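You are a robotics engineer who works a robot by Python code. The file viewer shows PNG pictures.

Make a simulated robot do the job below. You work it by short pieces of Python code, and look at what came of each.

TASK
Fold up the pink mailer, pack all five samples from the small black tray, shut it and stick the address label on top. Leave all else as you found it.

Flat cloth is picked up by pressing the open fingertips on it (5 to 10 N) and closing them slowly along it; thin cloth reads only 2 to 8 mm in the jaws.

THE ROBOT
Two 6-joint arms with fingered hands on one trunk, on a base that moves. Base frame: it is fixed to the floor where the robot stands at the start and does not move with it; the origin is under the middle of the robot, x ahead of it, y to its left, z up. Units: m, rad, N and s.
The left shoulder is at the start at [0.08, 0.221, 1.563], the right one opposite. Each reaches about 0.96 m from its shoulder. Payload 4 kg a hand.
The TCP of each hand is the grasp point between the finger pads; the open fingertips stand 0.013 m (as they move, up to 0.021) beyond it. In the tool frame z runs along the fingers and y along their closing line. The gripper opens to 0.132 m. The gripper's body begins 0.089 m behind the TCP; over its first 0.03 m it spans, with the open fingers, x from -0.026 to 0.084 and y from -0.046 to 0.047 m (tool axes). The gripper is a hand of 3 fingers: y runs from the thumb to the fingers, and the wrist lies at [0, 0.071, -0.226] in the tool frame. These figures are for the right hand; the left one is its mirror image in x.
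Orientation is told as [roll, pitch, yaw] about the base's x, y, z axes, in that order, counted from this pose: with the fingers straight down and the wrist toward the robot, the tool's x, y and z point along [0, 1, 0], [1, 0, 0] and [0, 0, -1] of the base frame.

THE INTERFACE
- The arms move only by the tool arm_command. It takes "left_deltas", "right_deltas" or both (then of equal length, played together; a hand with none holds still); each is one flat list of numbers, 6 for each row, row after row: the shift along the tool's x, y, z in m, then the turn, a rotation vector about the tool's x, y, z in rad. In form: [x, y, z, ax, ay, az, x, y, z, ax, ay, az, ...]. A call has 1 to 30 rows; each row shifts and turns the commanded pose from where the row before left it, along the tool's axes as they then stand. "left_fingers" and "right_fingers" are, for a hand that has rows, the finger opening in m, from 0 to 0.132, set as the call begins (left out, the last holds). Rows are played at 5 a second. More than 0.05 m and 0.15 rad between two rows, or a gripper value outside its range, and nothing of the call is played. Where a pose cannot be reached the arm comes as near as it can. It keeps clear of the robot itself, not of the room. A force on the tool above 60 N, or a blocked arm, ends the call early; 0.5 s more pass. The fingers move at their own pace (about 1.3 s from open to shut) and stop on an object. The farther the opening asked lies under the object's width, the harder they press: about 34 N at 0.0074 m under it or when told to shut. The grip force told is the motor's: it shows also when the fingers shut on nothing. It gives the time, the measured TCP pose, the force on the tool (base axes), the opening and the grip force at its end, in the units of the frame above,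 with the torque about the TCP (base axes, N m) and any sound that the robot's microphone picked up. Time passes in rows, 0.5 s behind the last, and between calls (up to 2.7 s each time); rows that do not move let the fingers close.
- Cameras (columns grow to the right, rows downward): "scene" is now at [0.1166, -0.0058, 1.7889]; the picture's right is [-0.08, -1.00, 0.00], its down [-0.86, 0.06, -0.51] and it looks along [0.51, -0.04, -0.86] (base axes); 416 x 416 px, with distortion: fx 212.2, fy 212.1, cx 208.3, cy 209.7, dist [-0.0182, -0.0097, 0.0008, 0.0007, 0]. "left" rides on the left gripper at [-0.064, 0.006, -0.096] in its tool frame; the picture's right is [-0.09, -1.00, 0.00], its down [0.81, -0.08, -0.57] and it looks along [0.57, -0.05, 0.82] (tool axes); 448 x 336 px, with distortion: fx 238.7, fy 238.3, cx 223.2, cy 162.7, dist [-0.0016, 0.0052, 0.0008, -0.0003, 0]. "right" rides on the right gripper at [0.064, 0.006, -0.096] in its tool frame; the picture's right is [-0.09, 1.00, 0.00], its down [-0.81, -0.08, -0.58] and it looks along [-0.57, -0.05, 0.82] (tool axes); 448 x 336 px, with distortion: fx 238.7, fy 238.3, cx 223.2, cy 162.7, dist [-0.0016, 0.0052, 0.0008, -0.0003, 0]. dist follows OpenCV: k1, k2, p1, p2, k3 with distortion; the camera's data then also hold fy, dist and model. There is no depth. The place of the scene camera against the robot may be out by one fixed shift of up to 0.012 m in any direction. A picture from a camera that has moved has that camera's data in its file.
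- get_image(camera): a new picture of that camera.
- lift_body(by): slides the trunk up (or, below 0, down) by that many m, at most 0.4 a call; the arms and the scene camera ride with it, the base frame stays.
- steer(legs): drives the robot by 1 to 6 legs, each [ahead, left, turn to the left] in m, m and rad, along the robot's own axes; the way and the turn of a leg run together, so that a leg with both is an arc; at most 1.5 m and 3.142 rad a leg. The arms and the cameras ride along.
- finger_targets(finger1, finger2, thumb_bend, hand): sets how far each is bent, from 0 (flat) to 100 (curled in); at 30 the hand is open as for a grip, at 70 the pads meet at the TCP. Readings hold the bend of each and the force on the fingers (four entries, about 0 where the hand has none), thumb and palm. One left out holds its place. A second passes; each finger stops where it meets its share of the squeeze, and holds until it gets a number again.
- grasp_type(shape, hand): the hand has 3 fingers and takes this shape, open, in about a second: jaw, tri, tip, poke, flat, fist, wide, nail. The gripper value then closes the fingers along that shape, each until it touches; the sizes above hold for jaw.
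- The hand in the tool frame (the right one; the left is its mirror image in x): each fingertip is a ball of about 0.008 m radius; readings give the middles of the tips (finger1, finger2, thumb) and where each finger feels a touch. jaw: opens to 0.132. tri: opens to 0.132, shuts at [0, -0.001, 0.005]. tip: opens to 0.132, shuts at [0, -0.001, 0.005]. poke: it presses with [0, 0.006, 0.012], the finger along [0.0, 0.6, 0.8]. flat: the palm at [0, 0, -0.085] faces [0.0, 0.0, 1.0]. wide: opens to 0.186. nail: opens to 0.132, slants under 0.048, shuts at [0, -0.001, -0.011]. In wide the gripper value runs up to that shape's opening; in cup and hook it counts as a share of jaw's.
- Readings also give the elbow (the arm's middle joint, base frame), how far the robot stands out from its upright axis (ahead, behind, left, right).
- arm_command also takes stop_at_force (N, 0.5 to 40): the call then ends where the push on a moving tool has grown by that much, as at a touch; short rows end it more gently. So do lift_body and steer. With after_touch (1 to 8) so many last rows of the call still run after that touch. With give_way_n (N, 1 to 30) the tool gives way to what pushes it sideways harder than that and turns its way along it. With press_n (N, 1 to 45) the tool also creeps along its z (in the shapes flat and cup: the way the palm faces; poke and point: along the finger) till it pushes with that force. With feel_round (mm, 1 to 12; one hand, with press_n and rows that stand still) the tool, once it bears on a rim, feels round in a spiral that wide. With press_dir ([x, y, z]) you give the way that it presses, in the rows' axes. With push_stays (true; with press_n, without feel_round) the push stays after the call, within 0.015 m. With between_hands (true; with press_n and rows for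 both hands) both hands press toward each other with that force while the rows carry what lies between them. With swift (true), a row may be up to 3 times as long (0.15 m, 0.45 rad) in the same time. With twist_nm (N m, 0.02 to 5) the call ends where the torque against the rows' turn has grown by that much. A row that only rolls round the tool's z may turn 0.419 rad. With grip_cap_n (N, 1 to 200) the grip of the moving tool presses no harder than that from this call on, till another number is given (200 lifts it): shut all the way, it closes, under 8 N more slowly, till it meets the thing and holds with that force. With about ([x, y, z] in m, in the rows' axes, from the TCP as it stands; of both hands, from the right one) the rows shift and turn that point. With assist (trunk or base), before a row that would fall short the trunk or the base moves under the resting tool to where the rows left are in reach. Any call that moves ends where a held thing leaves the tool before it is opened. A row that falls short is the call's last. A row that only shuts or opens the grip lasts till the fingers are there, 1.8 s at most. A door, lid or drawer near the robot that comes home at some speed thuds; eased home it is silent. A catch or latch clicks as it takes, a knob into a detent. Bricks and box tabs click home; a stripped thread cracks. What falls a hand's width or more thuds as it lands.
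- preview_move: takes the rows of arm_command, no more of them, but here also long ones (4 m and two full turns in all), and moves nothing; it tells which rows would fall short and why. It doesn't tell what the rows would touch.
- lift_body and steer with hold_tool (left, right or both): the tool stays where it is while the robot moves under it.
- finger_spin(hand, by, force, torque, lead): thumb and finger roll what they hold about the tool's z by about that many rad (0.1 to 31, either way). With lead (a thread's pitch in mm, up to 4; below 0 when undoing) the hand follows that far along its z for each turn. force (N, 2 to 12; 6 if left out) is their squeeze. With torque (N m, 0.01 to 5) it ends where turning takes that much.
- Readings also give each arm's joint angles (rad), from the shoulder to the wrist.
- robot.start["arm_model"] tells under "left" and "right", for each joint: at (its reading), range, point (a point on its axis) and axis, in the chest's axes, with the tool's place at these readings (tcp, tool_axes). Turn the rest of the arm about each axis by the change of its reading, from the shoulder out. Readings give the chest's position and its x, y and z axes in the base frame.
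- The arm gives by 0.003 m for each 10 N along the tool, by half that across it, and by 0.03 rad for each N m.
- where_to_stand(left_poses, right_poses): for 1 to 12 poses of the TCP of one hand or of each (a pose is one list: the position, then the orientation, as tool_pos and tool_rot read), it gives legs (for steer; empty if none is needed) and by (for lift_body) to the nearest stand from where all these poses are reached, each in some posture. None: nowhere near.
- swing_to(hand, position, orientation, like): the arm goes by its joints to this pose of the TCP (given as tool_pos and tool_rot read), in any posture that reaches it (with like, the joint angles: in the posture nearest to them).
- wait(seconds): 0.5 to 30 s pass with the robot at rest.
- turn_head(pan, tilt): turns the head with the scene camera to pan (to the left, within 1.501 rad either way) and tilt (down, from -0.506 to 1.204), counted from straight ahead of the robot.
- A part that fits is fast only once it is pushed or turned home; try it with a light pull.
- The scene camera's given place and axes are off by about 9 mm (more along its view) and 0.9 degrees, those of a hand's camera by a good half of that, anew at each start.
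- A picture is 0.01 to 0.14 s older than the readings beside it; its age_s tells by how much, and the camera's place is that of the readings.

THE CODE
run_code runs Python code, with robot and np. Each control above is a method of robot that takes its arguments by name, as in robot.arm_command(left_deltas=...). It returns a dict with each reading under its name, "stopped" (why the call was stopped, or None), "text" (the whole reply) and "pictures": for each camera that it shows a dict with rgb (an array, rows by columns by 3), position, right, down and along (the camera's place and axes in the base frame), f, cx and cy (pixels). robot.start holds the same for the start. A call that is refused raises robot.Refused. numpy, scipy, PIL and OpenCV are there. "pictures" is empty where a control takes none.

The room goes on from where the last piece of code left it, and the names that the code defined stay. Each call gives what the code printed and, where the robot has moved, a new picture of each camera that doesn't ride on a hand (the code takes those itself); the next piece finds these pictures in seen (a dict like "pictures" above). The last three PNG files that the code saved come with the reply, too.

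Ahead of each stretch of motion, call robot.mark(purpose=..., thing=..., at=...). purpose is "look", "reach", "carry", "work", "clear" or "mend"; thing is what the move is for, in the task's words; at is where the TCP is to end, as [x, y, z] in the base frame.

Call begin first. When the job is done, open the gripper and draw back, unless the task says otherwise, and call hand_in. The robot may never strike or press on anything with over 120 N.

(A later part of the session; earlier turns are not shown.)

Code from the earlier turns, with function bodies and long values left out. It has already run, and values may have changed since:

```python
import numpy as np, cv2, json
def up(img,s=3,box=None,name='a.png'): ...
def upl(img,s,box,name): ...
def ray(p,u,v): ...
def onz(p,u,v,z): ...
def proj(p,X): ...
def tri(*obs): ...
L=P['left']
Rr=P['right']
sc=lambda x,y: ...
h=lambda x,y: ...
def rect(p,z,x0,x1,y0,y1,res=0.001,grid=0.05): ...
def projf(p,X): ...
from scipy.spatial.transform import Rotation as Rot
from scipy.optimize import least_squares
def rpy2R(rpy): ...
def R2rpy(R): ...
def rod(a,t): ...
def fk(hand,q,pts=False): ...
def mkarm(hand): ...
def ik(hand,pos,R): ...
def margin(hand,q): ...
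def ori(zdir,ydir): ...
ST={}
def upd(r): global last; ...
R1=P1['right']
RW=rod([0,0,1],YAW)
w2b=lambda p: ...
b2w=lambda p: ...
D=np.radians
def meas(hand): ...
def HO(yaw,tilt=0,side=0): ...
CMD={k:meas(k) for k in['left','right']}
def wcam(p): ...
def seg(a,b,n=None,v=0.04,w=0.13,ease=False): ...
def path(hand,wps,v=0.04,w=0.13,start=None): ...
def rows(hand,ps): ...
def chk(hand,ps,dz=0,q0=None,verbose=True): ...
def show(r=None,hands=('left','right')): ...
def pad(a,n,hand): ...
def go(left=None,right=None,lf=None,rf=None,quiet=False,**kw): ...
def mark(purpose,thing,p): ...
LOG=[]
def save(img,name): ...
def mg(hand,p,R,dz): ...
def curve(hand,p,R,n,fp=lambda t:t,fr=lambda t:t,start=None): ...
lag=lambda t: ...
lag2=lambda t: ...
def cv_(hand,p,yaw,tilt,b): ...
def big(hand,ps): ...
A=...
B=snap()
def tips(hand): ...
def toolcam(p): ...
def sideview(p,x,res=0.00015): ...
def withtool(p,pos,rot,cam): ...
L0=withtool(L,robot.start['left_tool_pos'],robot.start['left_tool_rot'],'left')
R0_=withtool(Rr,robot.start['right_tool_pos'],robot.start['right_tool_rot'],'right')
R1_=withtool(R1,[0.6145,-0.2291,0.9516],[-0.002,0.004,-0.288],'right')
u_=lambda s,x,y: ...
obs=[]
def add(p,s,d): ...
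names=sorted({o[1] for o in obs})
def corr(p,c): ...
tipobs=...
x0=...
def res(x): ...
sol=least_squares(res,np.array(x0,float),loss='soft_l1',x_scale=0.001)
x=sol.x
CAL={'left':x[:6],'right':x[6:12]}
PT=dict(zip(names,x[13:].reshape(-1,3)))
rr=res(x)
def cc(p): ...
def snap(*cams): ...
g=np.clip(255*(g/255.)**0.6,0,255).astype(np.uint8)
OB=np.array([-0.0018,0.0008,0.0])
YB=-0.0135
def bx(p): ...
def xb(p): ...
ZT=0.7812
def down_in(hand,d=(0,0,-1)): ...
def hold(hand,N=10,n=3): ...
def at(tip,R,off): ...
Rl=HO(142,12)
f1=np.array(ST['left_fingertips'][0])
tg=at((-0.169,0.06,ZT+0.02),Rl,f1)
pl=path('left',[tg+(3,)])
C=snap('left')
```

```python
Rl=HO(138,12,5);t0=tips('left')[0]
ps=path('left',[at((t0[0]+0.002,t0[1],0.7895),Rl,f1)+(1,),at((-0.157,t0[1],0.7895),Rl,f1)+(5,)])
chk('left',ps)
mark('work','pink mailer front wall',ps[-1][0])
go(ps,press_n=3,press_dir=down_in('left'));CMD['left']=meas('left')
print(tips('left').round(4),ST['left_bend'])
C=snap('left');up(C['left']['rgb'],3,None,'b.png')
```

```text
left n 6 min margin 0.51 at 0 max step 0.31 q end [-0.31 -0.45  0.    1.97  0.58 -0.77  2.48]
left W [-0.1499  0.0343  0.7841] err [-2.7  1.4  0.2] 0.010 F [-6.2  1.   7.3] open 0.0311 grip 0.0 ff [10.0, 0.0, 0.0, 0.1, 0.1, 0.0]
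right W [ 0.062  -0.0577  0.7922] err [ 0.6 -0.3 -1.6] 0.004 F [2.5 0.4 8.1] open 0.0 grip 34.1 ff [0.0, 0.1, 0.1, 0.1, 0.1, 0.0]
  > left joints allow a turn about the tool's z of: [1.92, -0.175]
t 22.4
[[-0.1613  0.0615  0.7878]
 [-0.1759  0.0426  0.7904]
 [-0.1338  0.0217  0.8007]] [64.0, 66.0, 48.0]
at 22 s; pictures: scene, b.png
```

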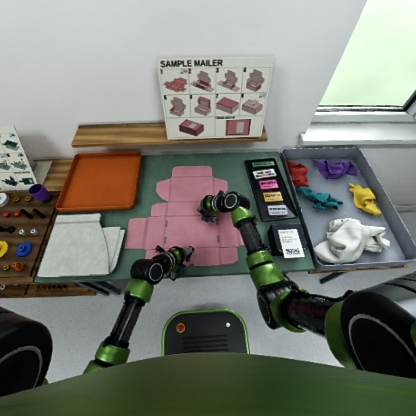

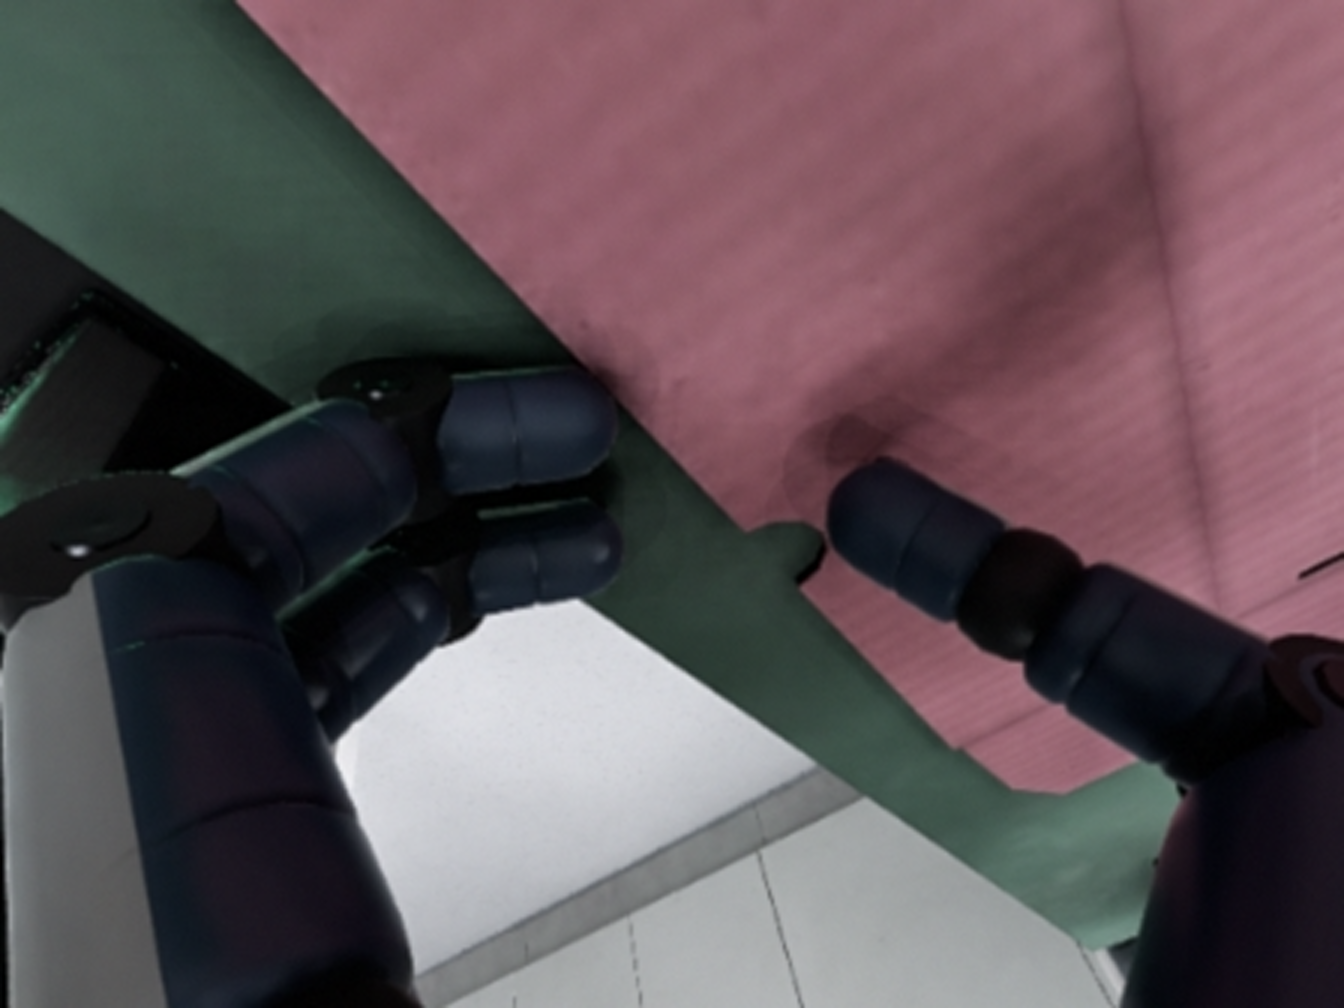

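```python
p0=CMD['left'][0]
ps=path('left',[(p0+[0.0015,0,0.004],None,2),(p0+[0.003,0,0.018],None,4)])
go(ps,press_n=4,press_dir=down_in('left',(1,0,0)));CMD['left']=meas('left')
print(tips('left').round(4),ST['left_bend'])
C=snap('left','right');up(C['left']['rgb'],3,None,'b.png');up(C['right']['rgb'],2,None,'c.png')
```

```text
left W [-0.1455  0.0338  0.799 ] err [ 1.4 -0.5 -3.1] 0.006 F [0.7 0.4 1.2] open 0.0297 grip 0.1 ff [0.0, 0.0, 0.1, 0.1, 0.0, 0.1]
right W [ 0.0624 -0.0576  0.7921] err [ 1.  -0.2 -1.7] 0.004 F [ 2.5  0.6 10.3] open 0.0 grip 33.6 ff [0.0, 0.0, 0.0, 0.0, 0.0, 0.0]
  > left joints allow a turn about the tool's z of: [1.745, -0.175]
t 24.1
[[-0.1547  0.0588  0.8044]
 [-0.1715  0.0422  0.8052]
 [-0.1295  0.0212  0.8156]] [66.0, 66.0, 48.0]
at 24 s; pictures: scene, b.png, c.png
```

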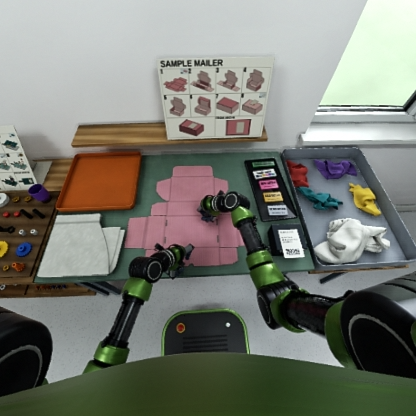

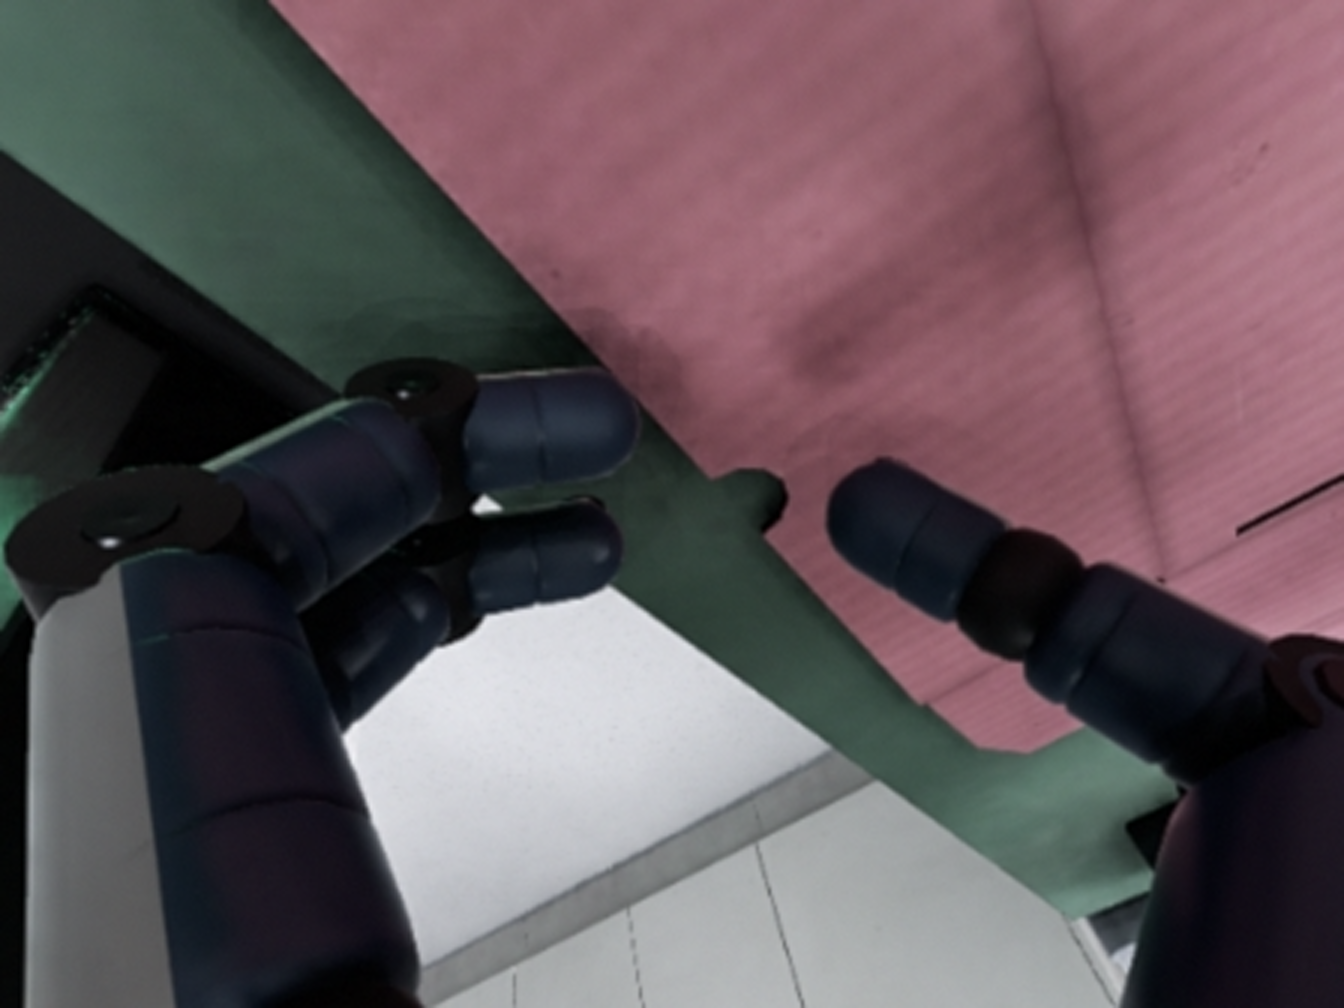

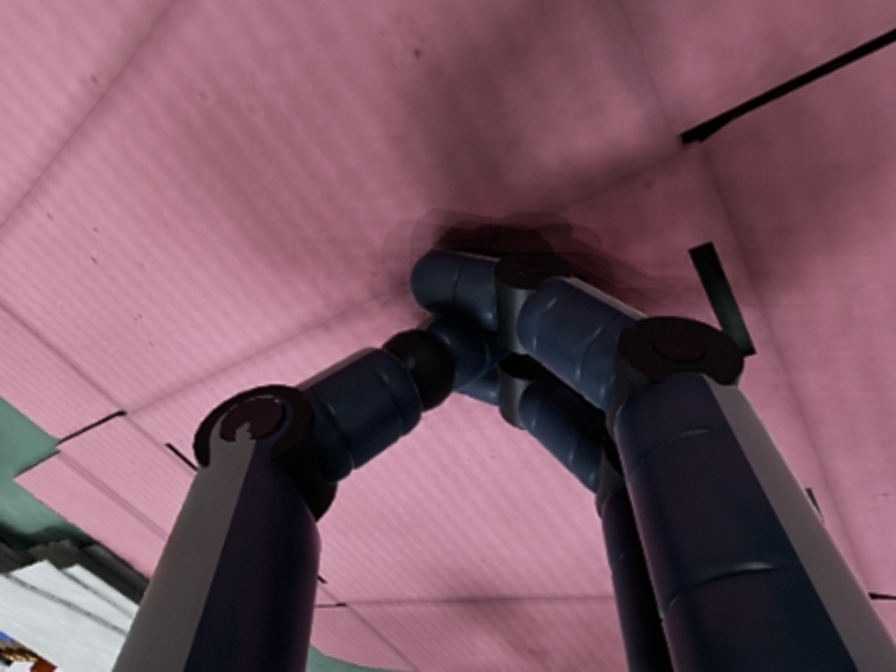

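```python
print(onz(C['left'],*u_(3,708,478),0.7835),onz(C['left'],*u_(3,762,540),0.7835),onz(C['left'],*u_(3,921,706),0.7835),onz(C['left'],*u_(3,1238,531),0.7835))
print(onz(C['right'],*u_(2,682,137),0.7835),onz(C['right'],*u_(2,126,412),0.7835),onz(C['right'],*u_(2,870,597),0.7835),onz(C['right'],*u_(2,345,604),0.7835))
save(rect(C['left'],0.7835,-0.2,0.0,-0.2,0.16,0.0003),'a.png')
prev=cc(LOG[-3]);print(onz(prev,*u_(3,745,532),0.7835),onz(prev,*u_(3,1300,576),0.7835))
```

```text
[-0.15426917  0.01845436  0.7835    ] [-0.15577659 -0.00544933  0.7835    ] [-0.15882333 -0.1093471   0.7835    ] [-0.0596561  -0.10750985  0.7835    ]
[ 0.07575795 -0.1184729   0.7835    ] [0.08446648 0.11100941 0.7835    ] [-0.0801964 -0.1134527  0.7835   ] [-0.0703025   0.11853258  0.7835    ]
[-0.15423852  0.01554304  0.7835    ] [-0.0585623  -0.11063076  0.7835    ]
at 24 s; pictures: a.png
```

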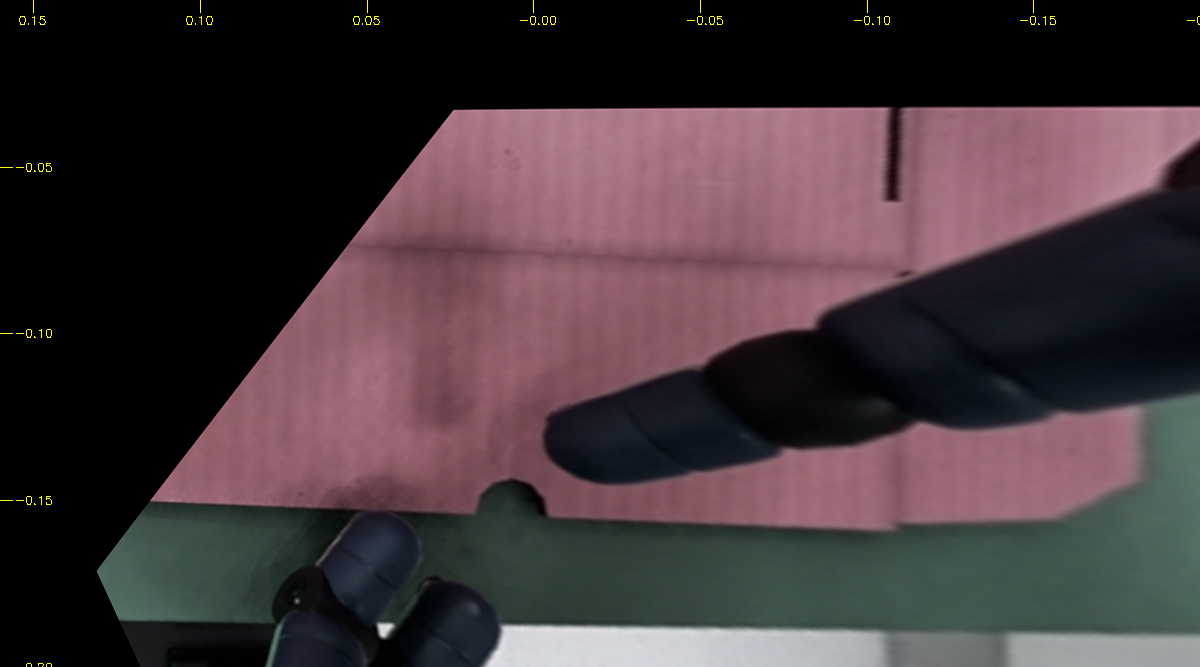

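```python
def sync(*hs):
    for k in hs or('left','right'):CMD[k]=meas(k)
mark('carry','pink mailer',CMD['right'][0]+[-0.135,-0.01,0])
r=upd(robot.steer(legs=[[-0.135,-0.025,0.026]]));sync();show(r);print(ST['robot x, y, heading'])
C=snap();up(C['left']['rgb'],2,None,'b.png');up(C['right']['rgb'],2,None,'c.png')
save(rect(C['scene'],0.783,-0.35,0.45,-0.5,0.45,0.0008),'a.png')
```

```text
left W [-0.2816  0.0156  0.8002] err [0. 0. 0.] 0.000 F [0.7 0.  0.4] open 0.0304 grip 0.0 ff [0.0, 0.1, 0.0, 0.1, 0.0, 0.0]
right W [-0.0712 -0.0712  0.7913] err [0. 0. 0.] 0.000 F [1.3 1.4 9.6] open 0.0 grip 33.9 ff [0.1, 0.0, 0.0, 0.0, 0.0, 0.1]
t 25.9
[0.0083, 0.2724, -0.265]
at 26 s; pictures: scene, b.png, c.png, a.png
```

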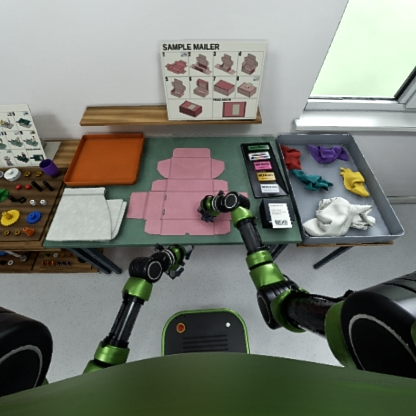

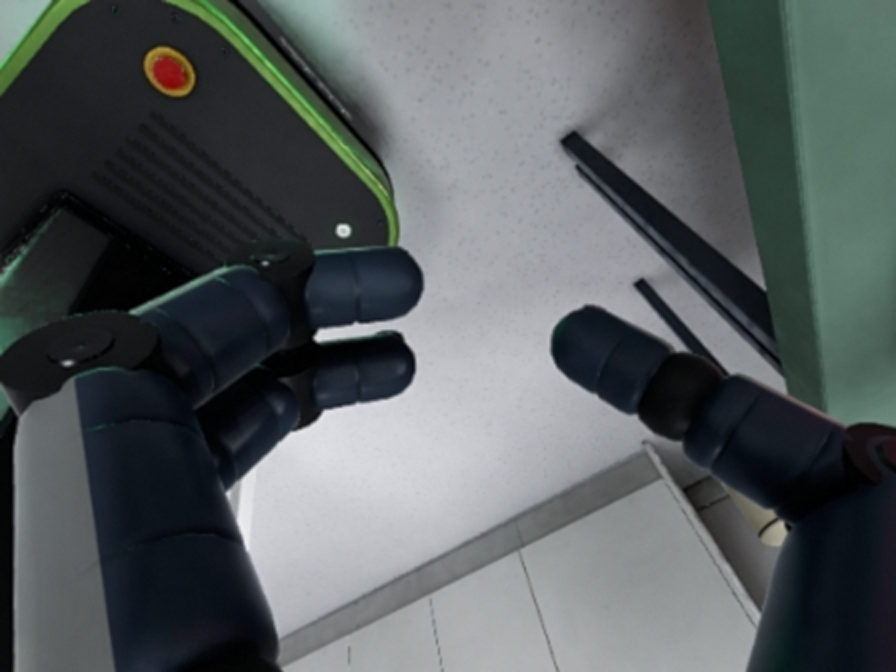

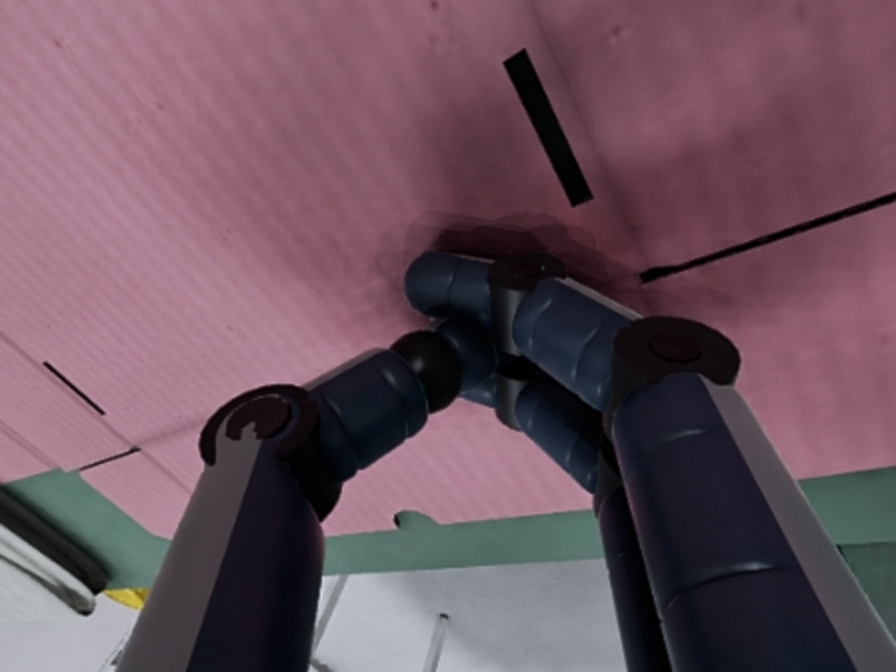

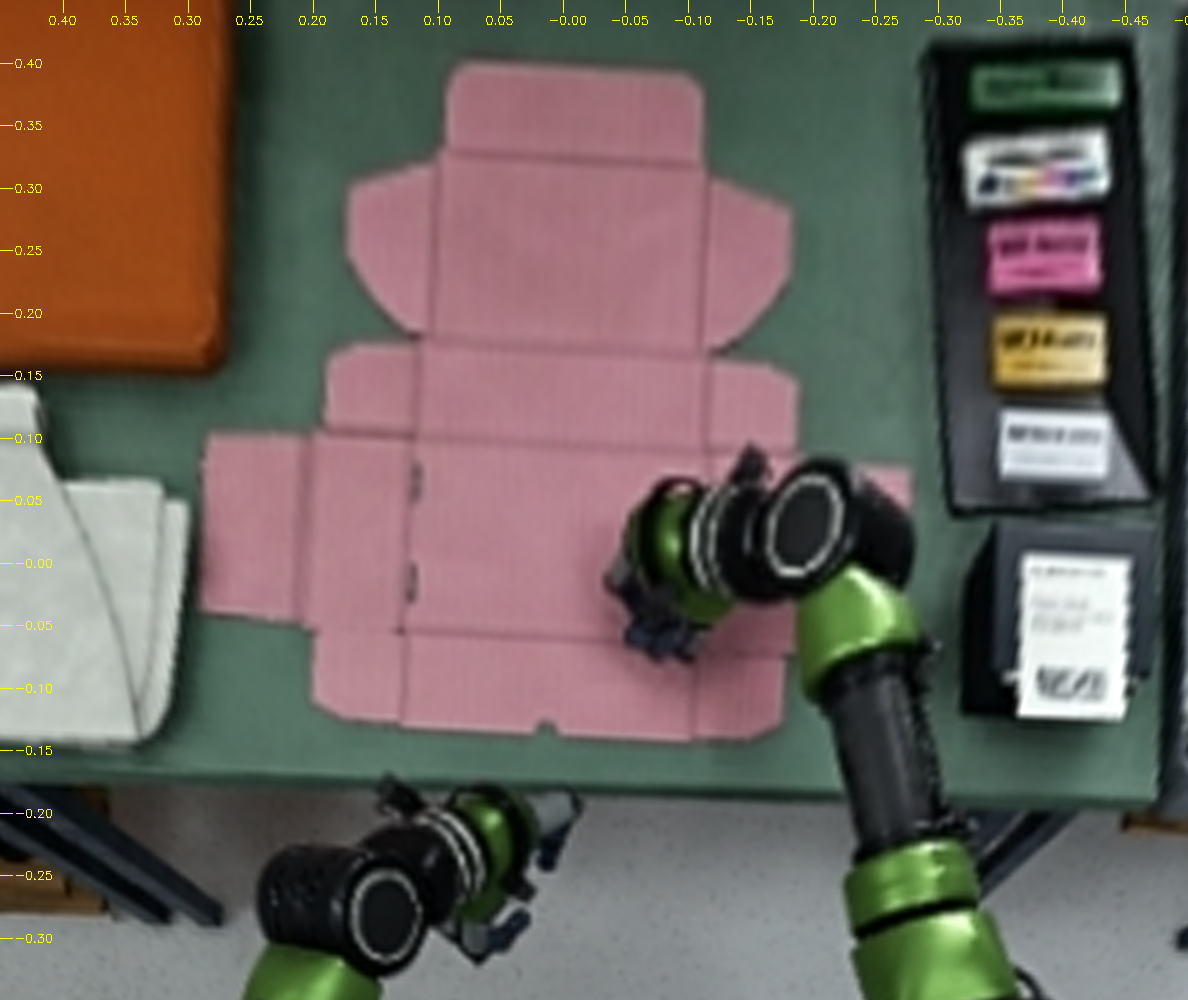

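```python
BOX=dict(o=np.array([0.0022,0.0,0.783]),yaw=-0.038,pitch=0.0)
AN=dict(F=0,B=0,lid=0,tuck=0,wL=0,wR=0,eFL=0,eFR=0,eBL=0,eBR=0,sL=0,s1L=0,s2L=0,sR=0,s1R=0,s2R=0)
hx,hy,H=0.0768,0.1175,0.077
LID,TUCK,WING,STRIP,INN=0.149,0.068,0.067,0.008,0.076
def T(R=np.eye(3),t=(0,0,0)):
    M=np.eye(4);M[:3,:3]=R;M[:3,3]=t;return M
def panels(an=None,box=None):
    a={**AN,**(an or{})};b={**BOX,**(box or{})};Y=lambda d:rod([0,1,0],-D(d));Z=lambda d:rod([0,0,1],D(d))
    M0=T(rod([0,0,1],b['yaw'])@Y(b['pitch']),b['o']);out={}
    def ch(M,t,z,ang):return M@T(Z(z)@Y(ang),(t[0],t[1],0))
    def put(n,M,pts):out[n]=(M,np.array(pts,float))
    rc=lambda l,w:[(0,-w),(l,-w),(l,w),(0,w)]
    put('base',M0,[(-hx,-hy),(hx,-hy),(hx,hy),(-hx,hy)])
    for n,t,z in(('F',(-hx,0),180),('B',(hx,0),0)):
        M=ch(M0,t,z,a[n]);put(n,M,rc(H,0.116))
        for s in(1,-1):
            nm='e'+n+('L' if (s>0)==(n=='B') else 'R')
            put(nm,ch(M,(0,s*0.1145),90*s,a[nm]),[(0,-s*0.003),(0.069,-s*0.003),(0.072,-s*0.007),(0.072,-s*0.060),(0.049,-s*0.072),(0,-s*0.075)])
        if n=='B':
            Ml=ch(M,(H,0),0,a['lid']);put('lid',Ml,rc(LID,0.105))
            put('tuck',ch(Ml,(LID,0),0,a['tuck']),[(0,-0.102),(TUCK-0.012,-0.102),(TUCK,-0.088),(TUCK,0.088),(TUCK-0.012,0.102),(0,0.102)])
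            for s,nm in((1,'wL'),(-1,'wR')):
                put(nm,ch(Ml,(0,s*0.105),90*s,a[nm]),[(0,-s*0.003),(0.022,-s*0.009),(0.047,-s*0.034),(WING,-s*0.066),(WING,-s*0.122),(0,-s*0.144)])
    for s,k in((1,'L'),(-1,'R')):
        M=ch(M0,(0,s*hy),90*s,a['s'+k]);put('s'+k,M,rc(H,0.0768))
        M=ch(M,(H,0),0,a['s1'+k]);put('s1'+k,M,rc(STRIP,0.072))
        M=ch(M,(STRIP,0),0,a['s2'+k]);put('s2'+k,M,rc(INN,0.071))
    return out
def P3(M,pts):
    pts=np.atleast_2d(np.array(pts,float))
    if pts.shape[1]==2:pts=np.c_[pts,np.zeros(len(pts))]
    return pts@M[:3,:3].T+M[:3,3]
def overlay(p,an=None,box=None,s=2,only=None,crop=None,gam=1):
    im=p['rgb']
    if gam!=1:im=np.clip(255*(im/255.)**gam,0,255).astype(np.uint8)
    im=cv2.resize(im,None,fx=s,fy=s,interpolation=cv2.INTER_CUBIC).copy()
    for n,(M,pts) in panels(an,box).items():
        if only is not None and n not in only:continue
        Q=P3(M,pts)
        for i in range(len(Q)):
            l=np.linspace(Q[i],Q[(i+1)%len(Q)],12);uv=projf(p,l);uv2=(uv+.5)*s-.5
            for j in range(11):
                if uv[j,0]>-900 and uv[j+1,0]>-900:cv2.line(im,tuple(np.round(uv2[j]).astype(int).tolist()),tuple(np.round(uv2[j+1]).astype(int).tolist()),(0,255,255),1)
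    if crop:im=im[crop[1]*s:crop[3]*s,crop[0]*s:crop[2]*s]
    return im
save(overlay(cc(A['right']),box=dict(o=np.array([-0.0018,0.0008,0.7835]),yaw=-0.0135),s=3),'a.png')
save(overlay(C['right'],s=2),'b.png')
save(overlay(C['scene'],s=7,crop=(120,135,300,260)),'c.png')
```

```text
at 26 s; pictures: a.png, b.png, c.png
```

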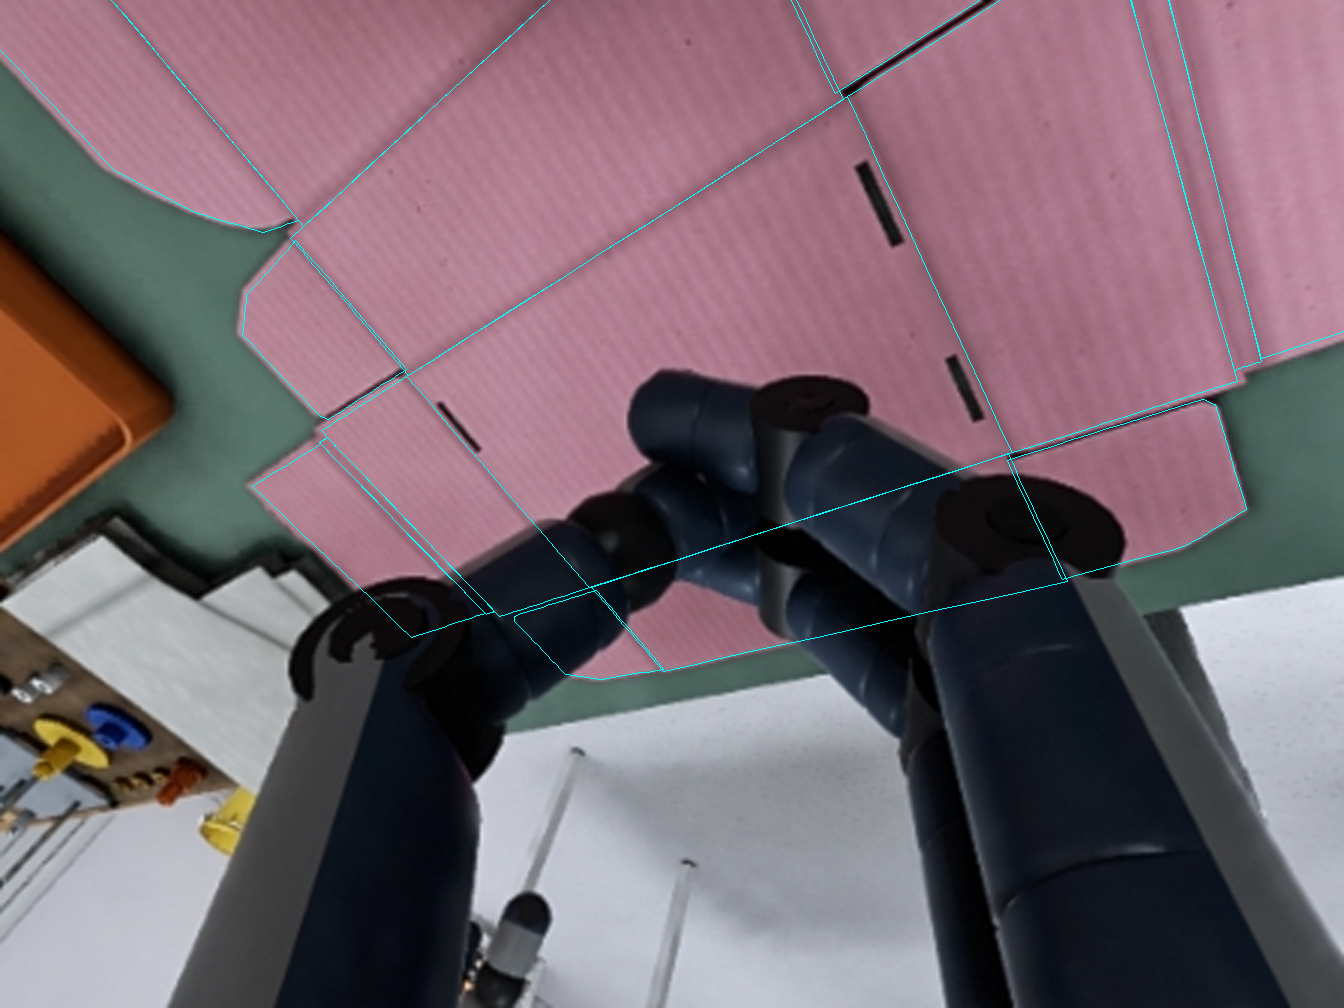

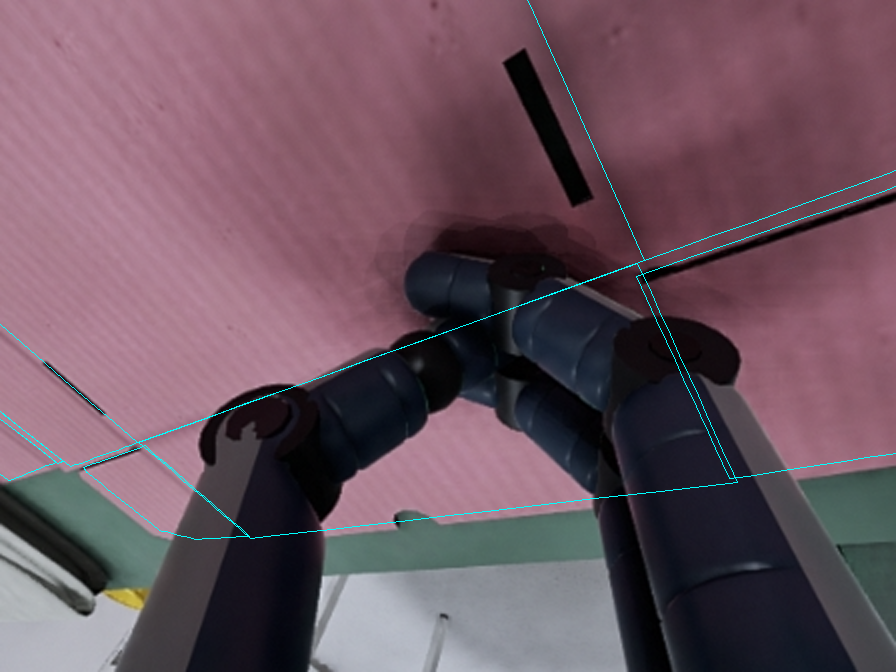

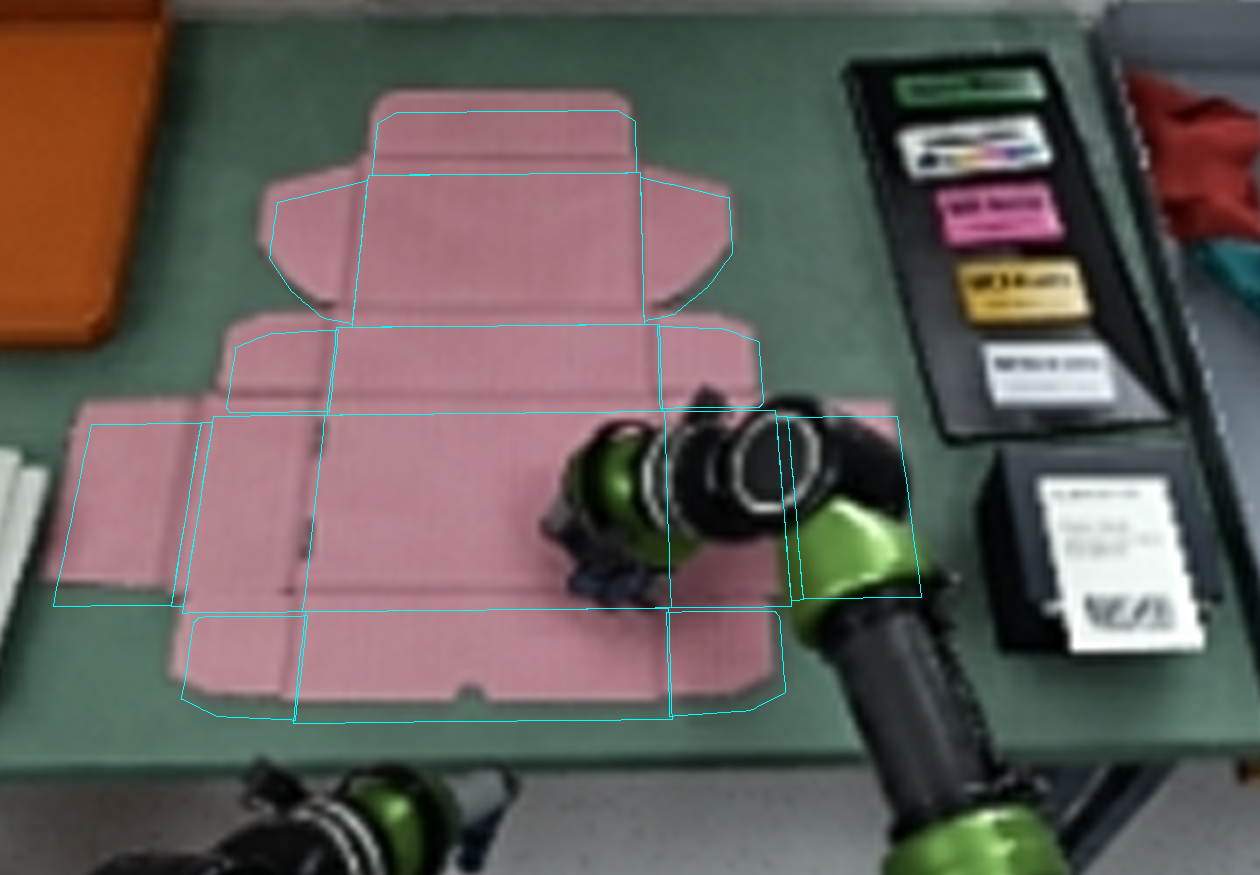

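```python
BOX['o']=np.array([0.0,-0.001,0.783])
def BP(p):return rod([0,0,1],BOX['yaw'])@np.array(p,float)+BOX['o']
so=[((82,402),(0.071,0.2785)),((45,582),(-0.071,0.2785)),((470,686),(-0.143,0)),((365,160),(0.303,0.105)),((636,157),(0.303,-0.105)),((892,402),(0.071,-0.2785)),((265,186),(0.276,0.172)),((730,183),(0.276,-0.172)),((170,677),(-0.137,0.187)),((290,592),(-0.0768,0.1175)),((665,702),(-0.1538,-0.116)),((500,91),(0.371,0.0))]
def corrS(p,c):
    q=dict(p);M=np.stack([p['right'],p['down'],p['along']],1);dR=M@Rot.from_rotvec(c[3:]).as_matrix()@np.linalg.inv(M)
    q['position']=p['position']+M@c[:3]
    for k in['right','down','along']:q[k]=dR@p[k]
    return q
Sraw=C['scene']
f=lambda c:np.r_[np.concatenate([(projf(corrS(Sraw,c),BP((*X,0)))[0]-(np.array(u_(7,*uv))+[120,135]))/0.4 for uv,X in so]),c[:3]/0.01,c[3:]/0.012]
CS=least_squares(f,np.zeros(6)).x;print(CS.round(4),f(CS).round(1))
def cc(p):return corr(p,CAL[p['cam']]) if p['cam'] in CAL else corrS(p,CS)
save(overlay(cc(Sraw),s=7,crop=(120,135,300,260)),'c.png')
Rr_=HO(-140,0);tr=BP((-0.02,-0.055,0.0))
pr=path('right',[(CMD['right'][0]+[0.015,0.005,0.018],HO(-124,10),2),((tr[0],tr[1],0.812),Rr_,4)])
pl=path('left',[((-0.24,0.07,0.86),HO(135,15,3),3),((-0.05,0.22,0.87),HO(130,22),7),((0.0,0.24,0.86),HO(130,25),2)])
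chk('right',pr);chk('left',pl)
chk('right',path('right',[((tr[0],tr[1],0.795),None),((tr[0]-0.147,tr[1]-0.01,0.795),None),((tr[0]-0.147,tr[1]-0.01,0.8),rod([0,1,0],-D(20))@Rr_)],start=pr[-1]))
print(robot.preview_move(left_deltas=rows('left',pl),right_deltas=rows('right',pad(pr,len(pl),'right')))['text'][:300])
```

```text
[ 0.0039  0.0107  0.0022 -0.0022  0.0024 -0.0083] [ 0.   0.4 -1.1  0.8  1.   0.2 -0.8 -1.2 -0.  -0.2 -0.1 -0.1  2.3 -1.1
 -2.  -0.3 -0.2  0.4  1.  -0.1 -0.9  0.   0.9  1.1  0.4  1.1  0.2 -0.2
  0.2 -0.7]
right n 6 min margin 0.28 at 5 max step 0.12 q end [-0.33  0.34  0.    1.28  0.27 -0.97  2.72]
left n 12 min margin 0.44 at 2 max step 0.13 q end [ 0.38  0.32  0.    1.3   1.11 -1.33  1.75]
right n 8 min margin 0.03 at 7 max step 0.66 q end [-0.55 -0.21  0.    1.81 -0.08 -0.61  2.97]
every row is in reach
left fingertips at the last pose, as now bent (base frame): [[0.699, 0.409, 0.859], [0.677, 0.399, 0.859], [0.705, 0.365, 0.88]]
right fingertips at the last pose, as now bent (base frame): [[0.602, 0.094, 0.812], [0.593, 0.116, 0.812], [0.586, 0.1, 0.816]]
at 26 s; pictures: scene, c.png
```

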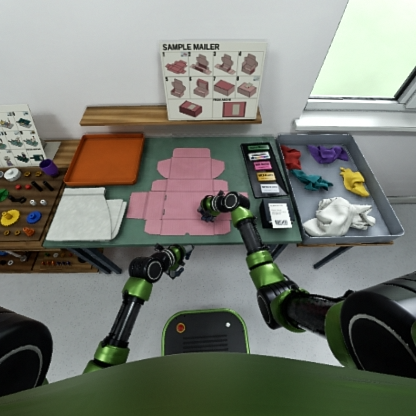

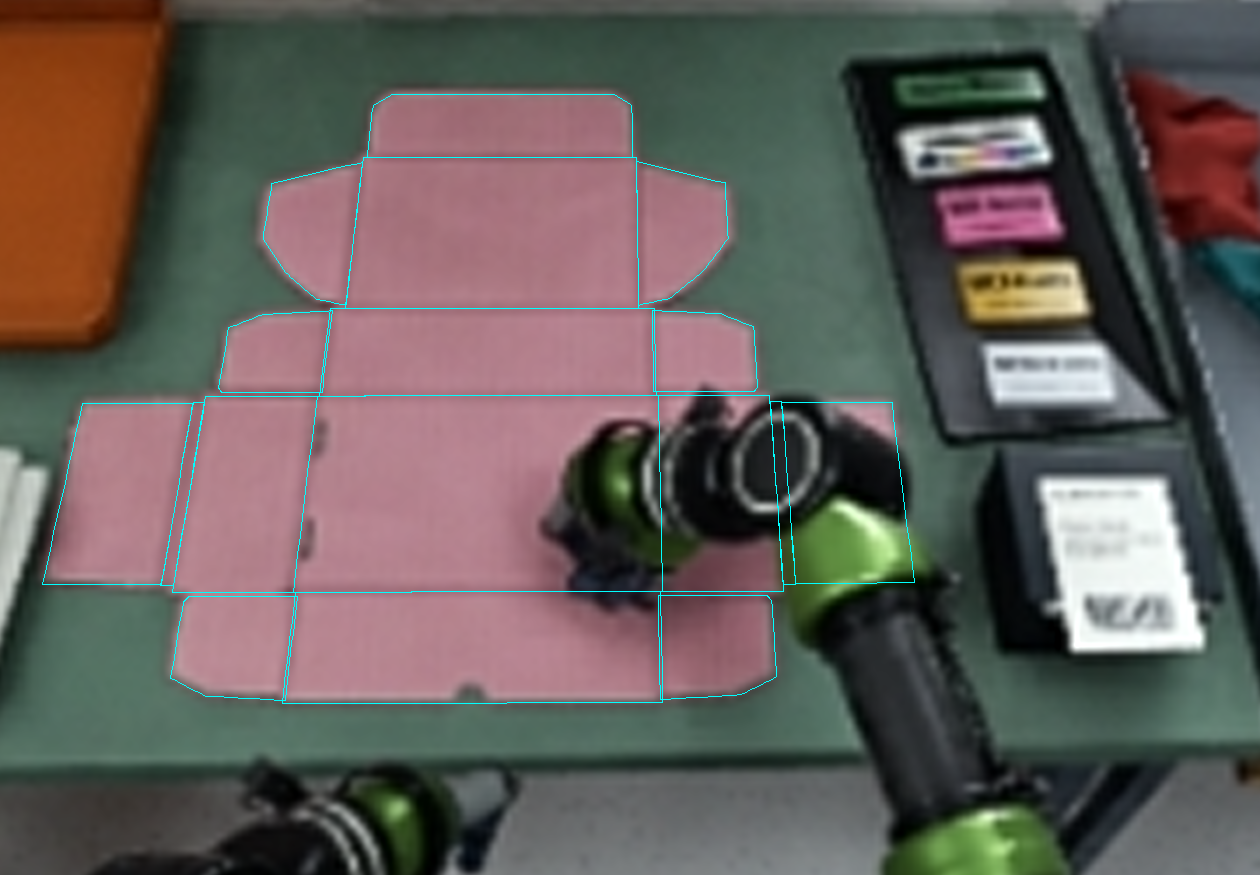

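```python
Rr_=HO(-128,0);tr=BP((-0.02,-0.045,0.0))
pr=path('right',[(CMD['right'][0]+[0.012,0.005,0.024],HO(-121,11),2),((tr[0],tr[1],0.815),Rr_,4),((tr[0],tr[1],0.803),Rr_,4)])
pl=path('left',[((-0.24,0.07,0.86),HO(135,15,3),3),((-0.05,0.22,0.87),HO(130,22),6),((-0.02,0.24,0.87),HO(130,25),1)])
print(big('left',pl),big('right',pr))
mark('reach','pink mailer',(tr[0],tr[1],0.795))
go(pl,pr,rf=0.11)
print(ST['right_fingertips'])
go(right=path('right',[((tr[0],tr[1],0.785),None,5)]),stop_at_force=3)
print(tips('right').round(4))
p0=CMD['right'][0].copy()
mark('carry','pink mailer',p0+[-0.147,-0.01,0])
go(right=path('right',[(p0,None,2),(p0+[-0.03,-0.003,0],None,3)]),press_n=8,press_dir=down_in('right'),push_stays=True);sync('right')
print(tips('right').round(4))
C=snap();save(overlay(C['right'],box=dict(o=BOX['o']+[-0.03,-0.003,0])),'b.png');save(overlay(C['left'],box=dict(o=BOX['o']+[-0.03,-0.003,0])),'a.png')
```

```text
(np.float64(0.04), np.float64(0.052)) (np.float64(0.014), np.float64(0.057))
left W [-0.0176  0.2397  0.8666] err [ 2.4 -0.3 -3.4] 0.001 F [0.1 0.9 0.2] open 0.0304 grip 0.1 ff [0.1, 0.0, 0.0, 0.0, 0.1, 0.1]
right W [-0.02   -0.045   0.8037] err [1.7 0.2 0.7] 0.002 F [-0.7  0.4 -0.3] open 0.1099 grip 0.0 ff [0.0, 0.1, 0.1, 0.0, 0.0, 0.0]
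  > left joints allow a turn about the tool's z of: [1.047, -1.047]
  > right joints allow a turn about the tool's z of: [0.349, -1.745]
t 28.6
[[0.0122, 0.0635, 0.0053], [-0.0113, 0.0633, 0.0051], [0.0001, -0.0637, 0.0035]]
STOPPED: stopped in row 4 (right hand): the force on the tool changed by as much as was asked; the commanded pose now lies on the row's line, as far along as the tool got
left W [-0.0174  0.2415  0.8671] err [ 2.6  1.5 -2.9] 0.003 F [-0.1 -0.7  0.1] open 0.0304 grip 0.0 ff [0.1, 0.1, 0.1, 0.1, 0.1, 0.1]
right W [-0.021  -0.0447  0.796 ] err [ 0.7  0.5 11. ] 0.004 F [-0.1 -0.7 -0.8] open 0.1099 grip 0.2 ff [0.1, 0.0, 0.1, 0.0, 0.2, 0.1]
  > right joints allow a turn about the tool's z of: [0.349, -1.571]
  > stopped in row 4 (right hand): the force on the tool changed by as much as was asked; the commanded pose now lies on the row's line, as far along as the tool got
t 29.9
[[-0.0505 -0.1022  0.7909]
 [-0.0689 -0.0876  0.7911]
 [ 0.0183  0.0055  0.7923]]
left W [-0.0179  0.242   0.8669] err [ 2.1  2.  -3.1] 0.003 F [ 0.1 -0.4 -0.1] open 0.0304 grip 0.1 ff [0.0, 0.0, 0.0, 0.0, 0.1, 0.0]
right W [-0.0483 -0.0471  0.7961] err [2.7 0.6 0.1] 0.007 F [3.4 0.5 8. ] open 0.1089 grip 0.0 ff [5.2, 2.0, 0.0, 0.1, 0.8, 0.0]
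  > right joints allow a turn about the tool's z of: [0.349, -2.443]
t 31.4
[[-0.0777 -0.1048  0.7913]
 [-0.0961 -0.0902  0.7915]
 [-0.0092  0.0031  0.7921]]
at 31 s; pictures: scene, b.png, a.png
```

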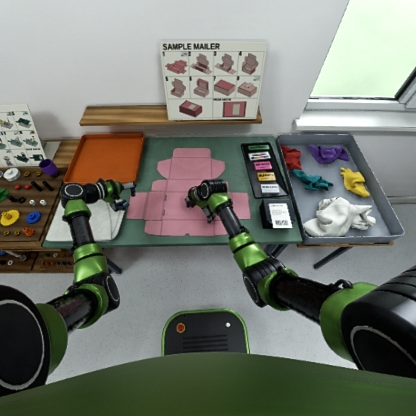

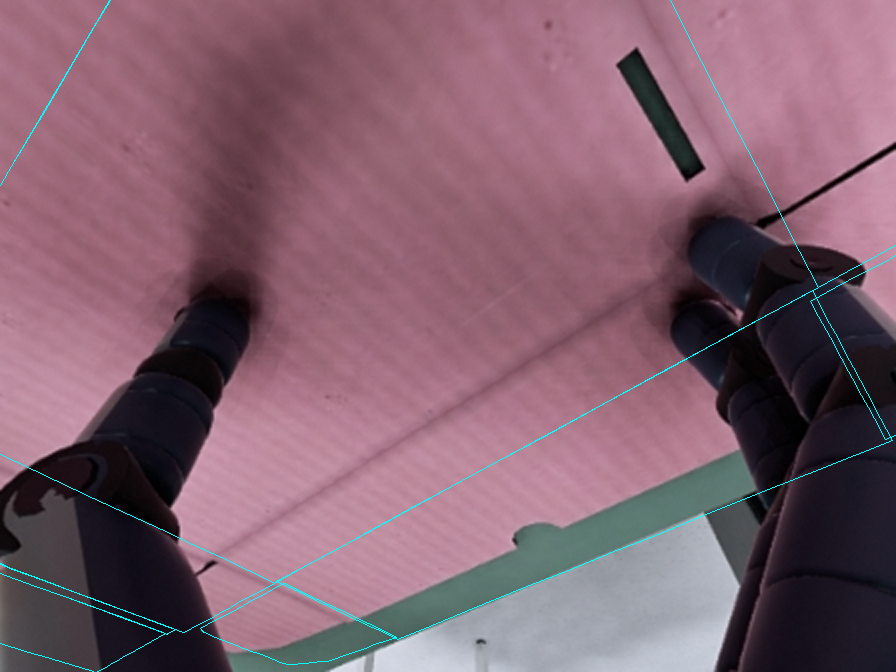

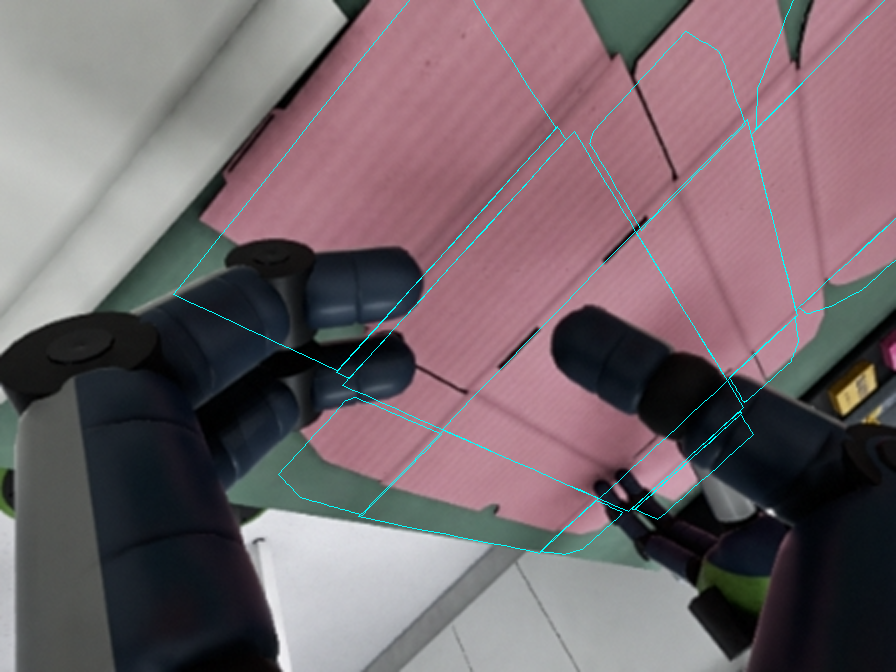

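```python
print('edge',[onz(C['right'],*u_(2,*p),0.781).round(4) for p in[(370,651),(705,516)]],[onz(C['left'],*u_(2,*p),0.781).round(4) for p in[(260,511),(490,548)]])
print('corners',onz(C['left'],*u_(2,675,178),0.783).round(4),onz(C['left'],*u_(2,468,392),0.783).round(4),onz(C['left'],*u_(2,200,219),0.783).round(4),onz(C['right'],*u_(2,757,225),0.783).round(4),onz(C['right'],*u_(2,217,562),0.783).round(4))
f2l=np.array([0.0125,0.0635,0.0058]);f2r=np.array([-0.0113,0.0633,0.0051])
Rl=HO(133,7,-2);Rr_=HO(-133,7,3)
tl=at((0.094,0.228,0.80),Rl,f2l);tr=at((0.076,-0.228,0.80),Rr_,f2r)
pl=path('left',[(tl[0]+[-0.01,0.01,0.02],Rl,5),tl+(2,)]);pr=path('right',[(CMD['right'][0]+[0.015,-0.015,0.022],None,2),(tr[0]+[-0.01,0.01,0.02],Rr_,4),tr+(1,)])
chk('left',pl+[(tl[0]-[0,0,0.012],Rl),(tl[0]-[0.16,0,0.012],Rl)]);chk('right',pr+[(tr[0]-[0,0,0.012],Rr_),(tr[0]-[0.16,0,0.012],Rr_)])
print(big('left',pl),big('right',pr))
print(robot.preview_move(left_deltas=rows('left',pl+[(tl[0]-[0,0,0.012],Rl),(tl[0]-[0.16,0,0.012],Rl)]),right_deltas=rows('right',pr+[(tr[0]-[0,0,0.012],Rr_),(tr[0]-[0.16,0,0.012],Rr_)]))['text'][:300])
```

```text
edge [array([-0.183 ,  0.1439,  0.781 ]), array([-0.1899, -0.0484,  0.781 ])] [array([-0.1887,  0.1786,  0.781 ]), array([-0.193 , -0.0409,  0.781 ])]
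corners [0.0824 0.1162 0.783 ] [-0.0743  0.1215  0.783 ] [-0.0611  0.2839  0.783 ] [-0.0834 -0.1143  0.783 ] [-0.0752  0.1197  0.783 ]
left n 9 min margin -9.00 at 4 max step 0.53 q end [ 0.16  0.28  0.    1.32  0.72 -1.16  1.97]
right n 9 min margin 0.50 at 7 max step 0.94 q end [-0.02  0.16  0.    1.47  0.6  -1.03  2.2 ]
(np.float64(0.033), np.float64(0.064)) (np.float64(0.048), np.float64(0.042))
left hand would fall short: row 6, 7, 8 (row 6: the arm is stretched; short by 0.011 m and 0.0 rad; another posture of the arm reaches the last pose; with assist the robot looks for a place from which the rows are in reach)
left fingertips at the last pose, as now bent (base frame): [[0.671, 0.364,
at 31 s; pictures: scene
```

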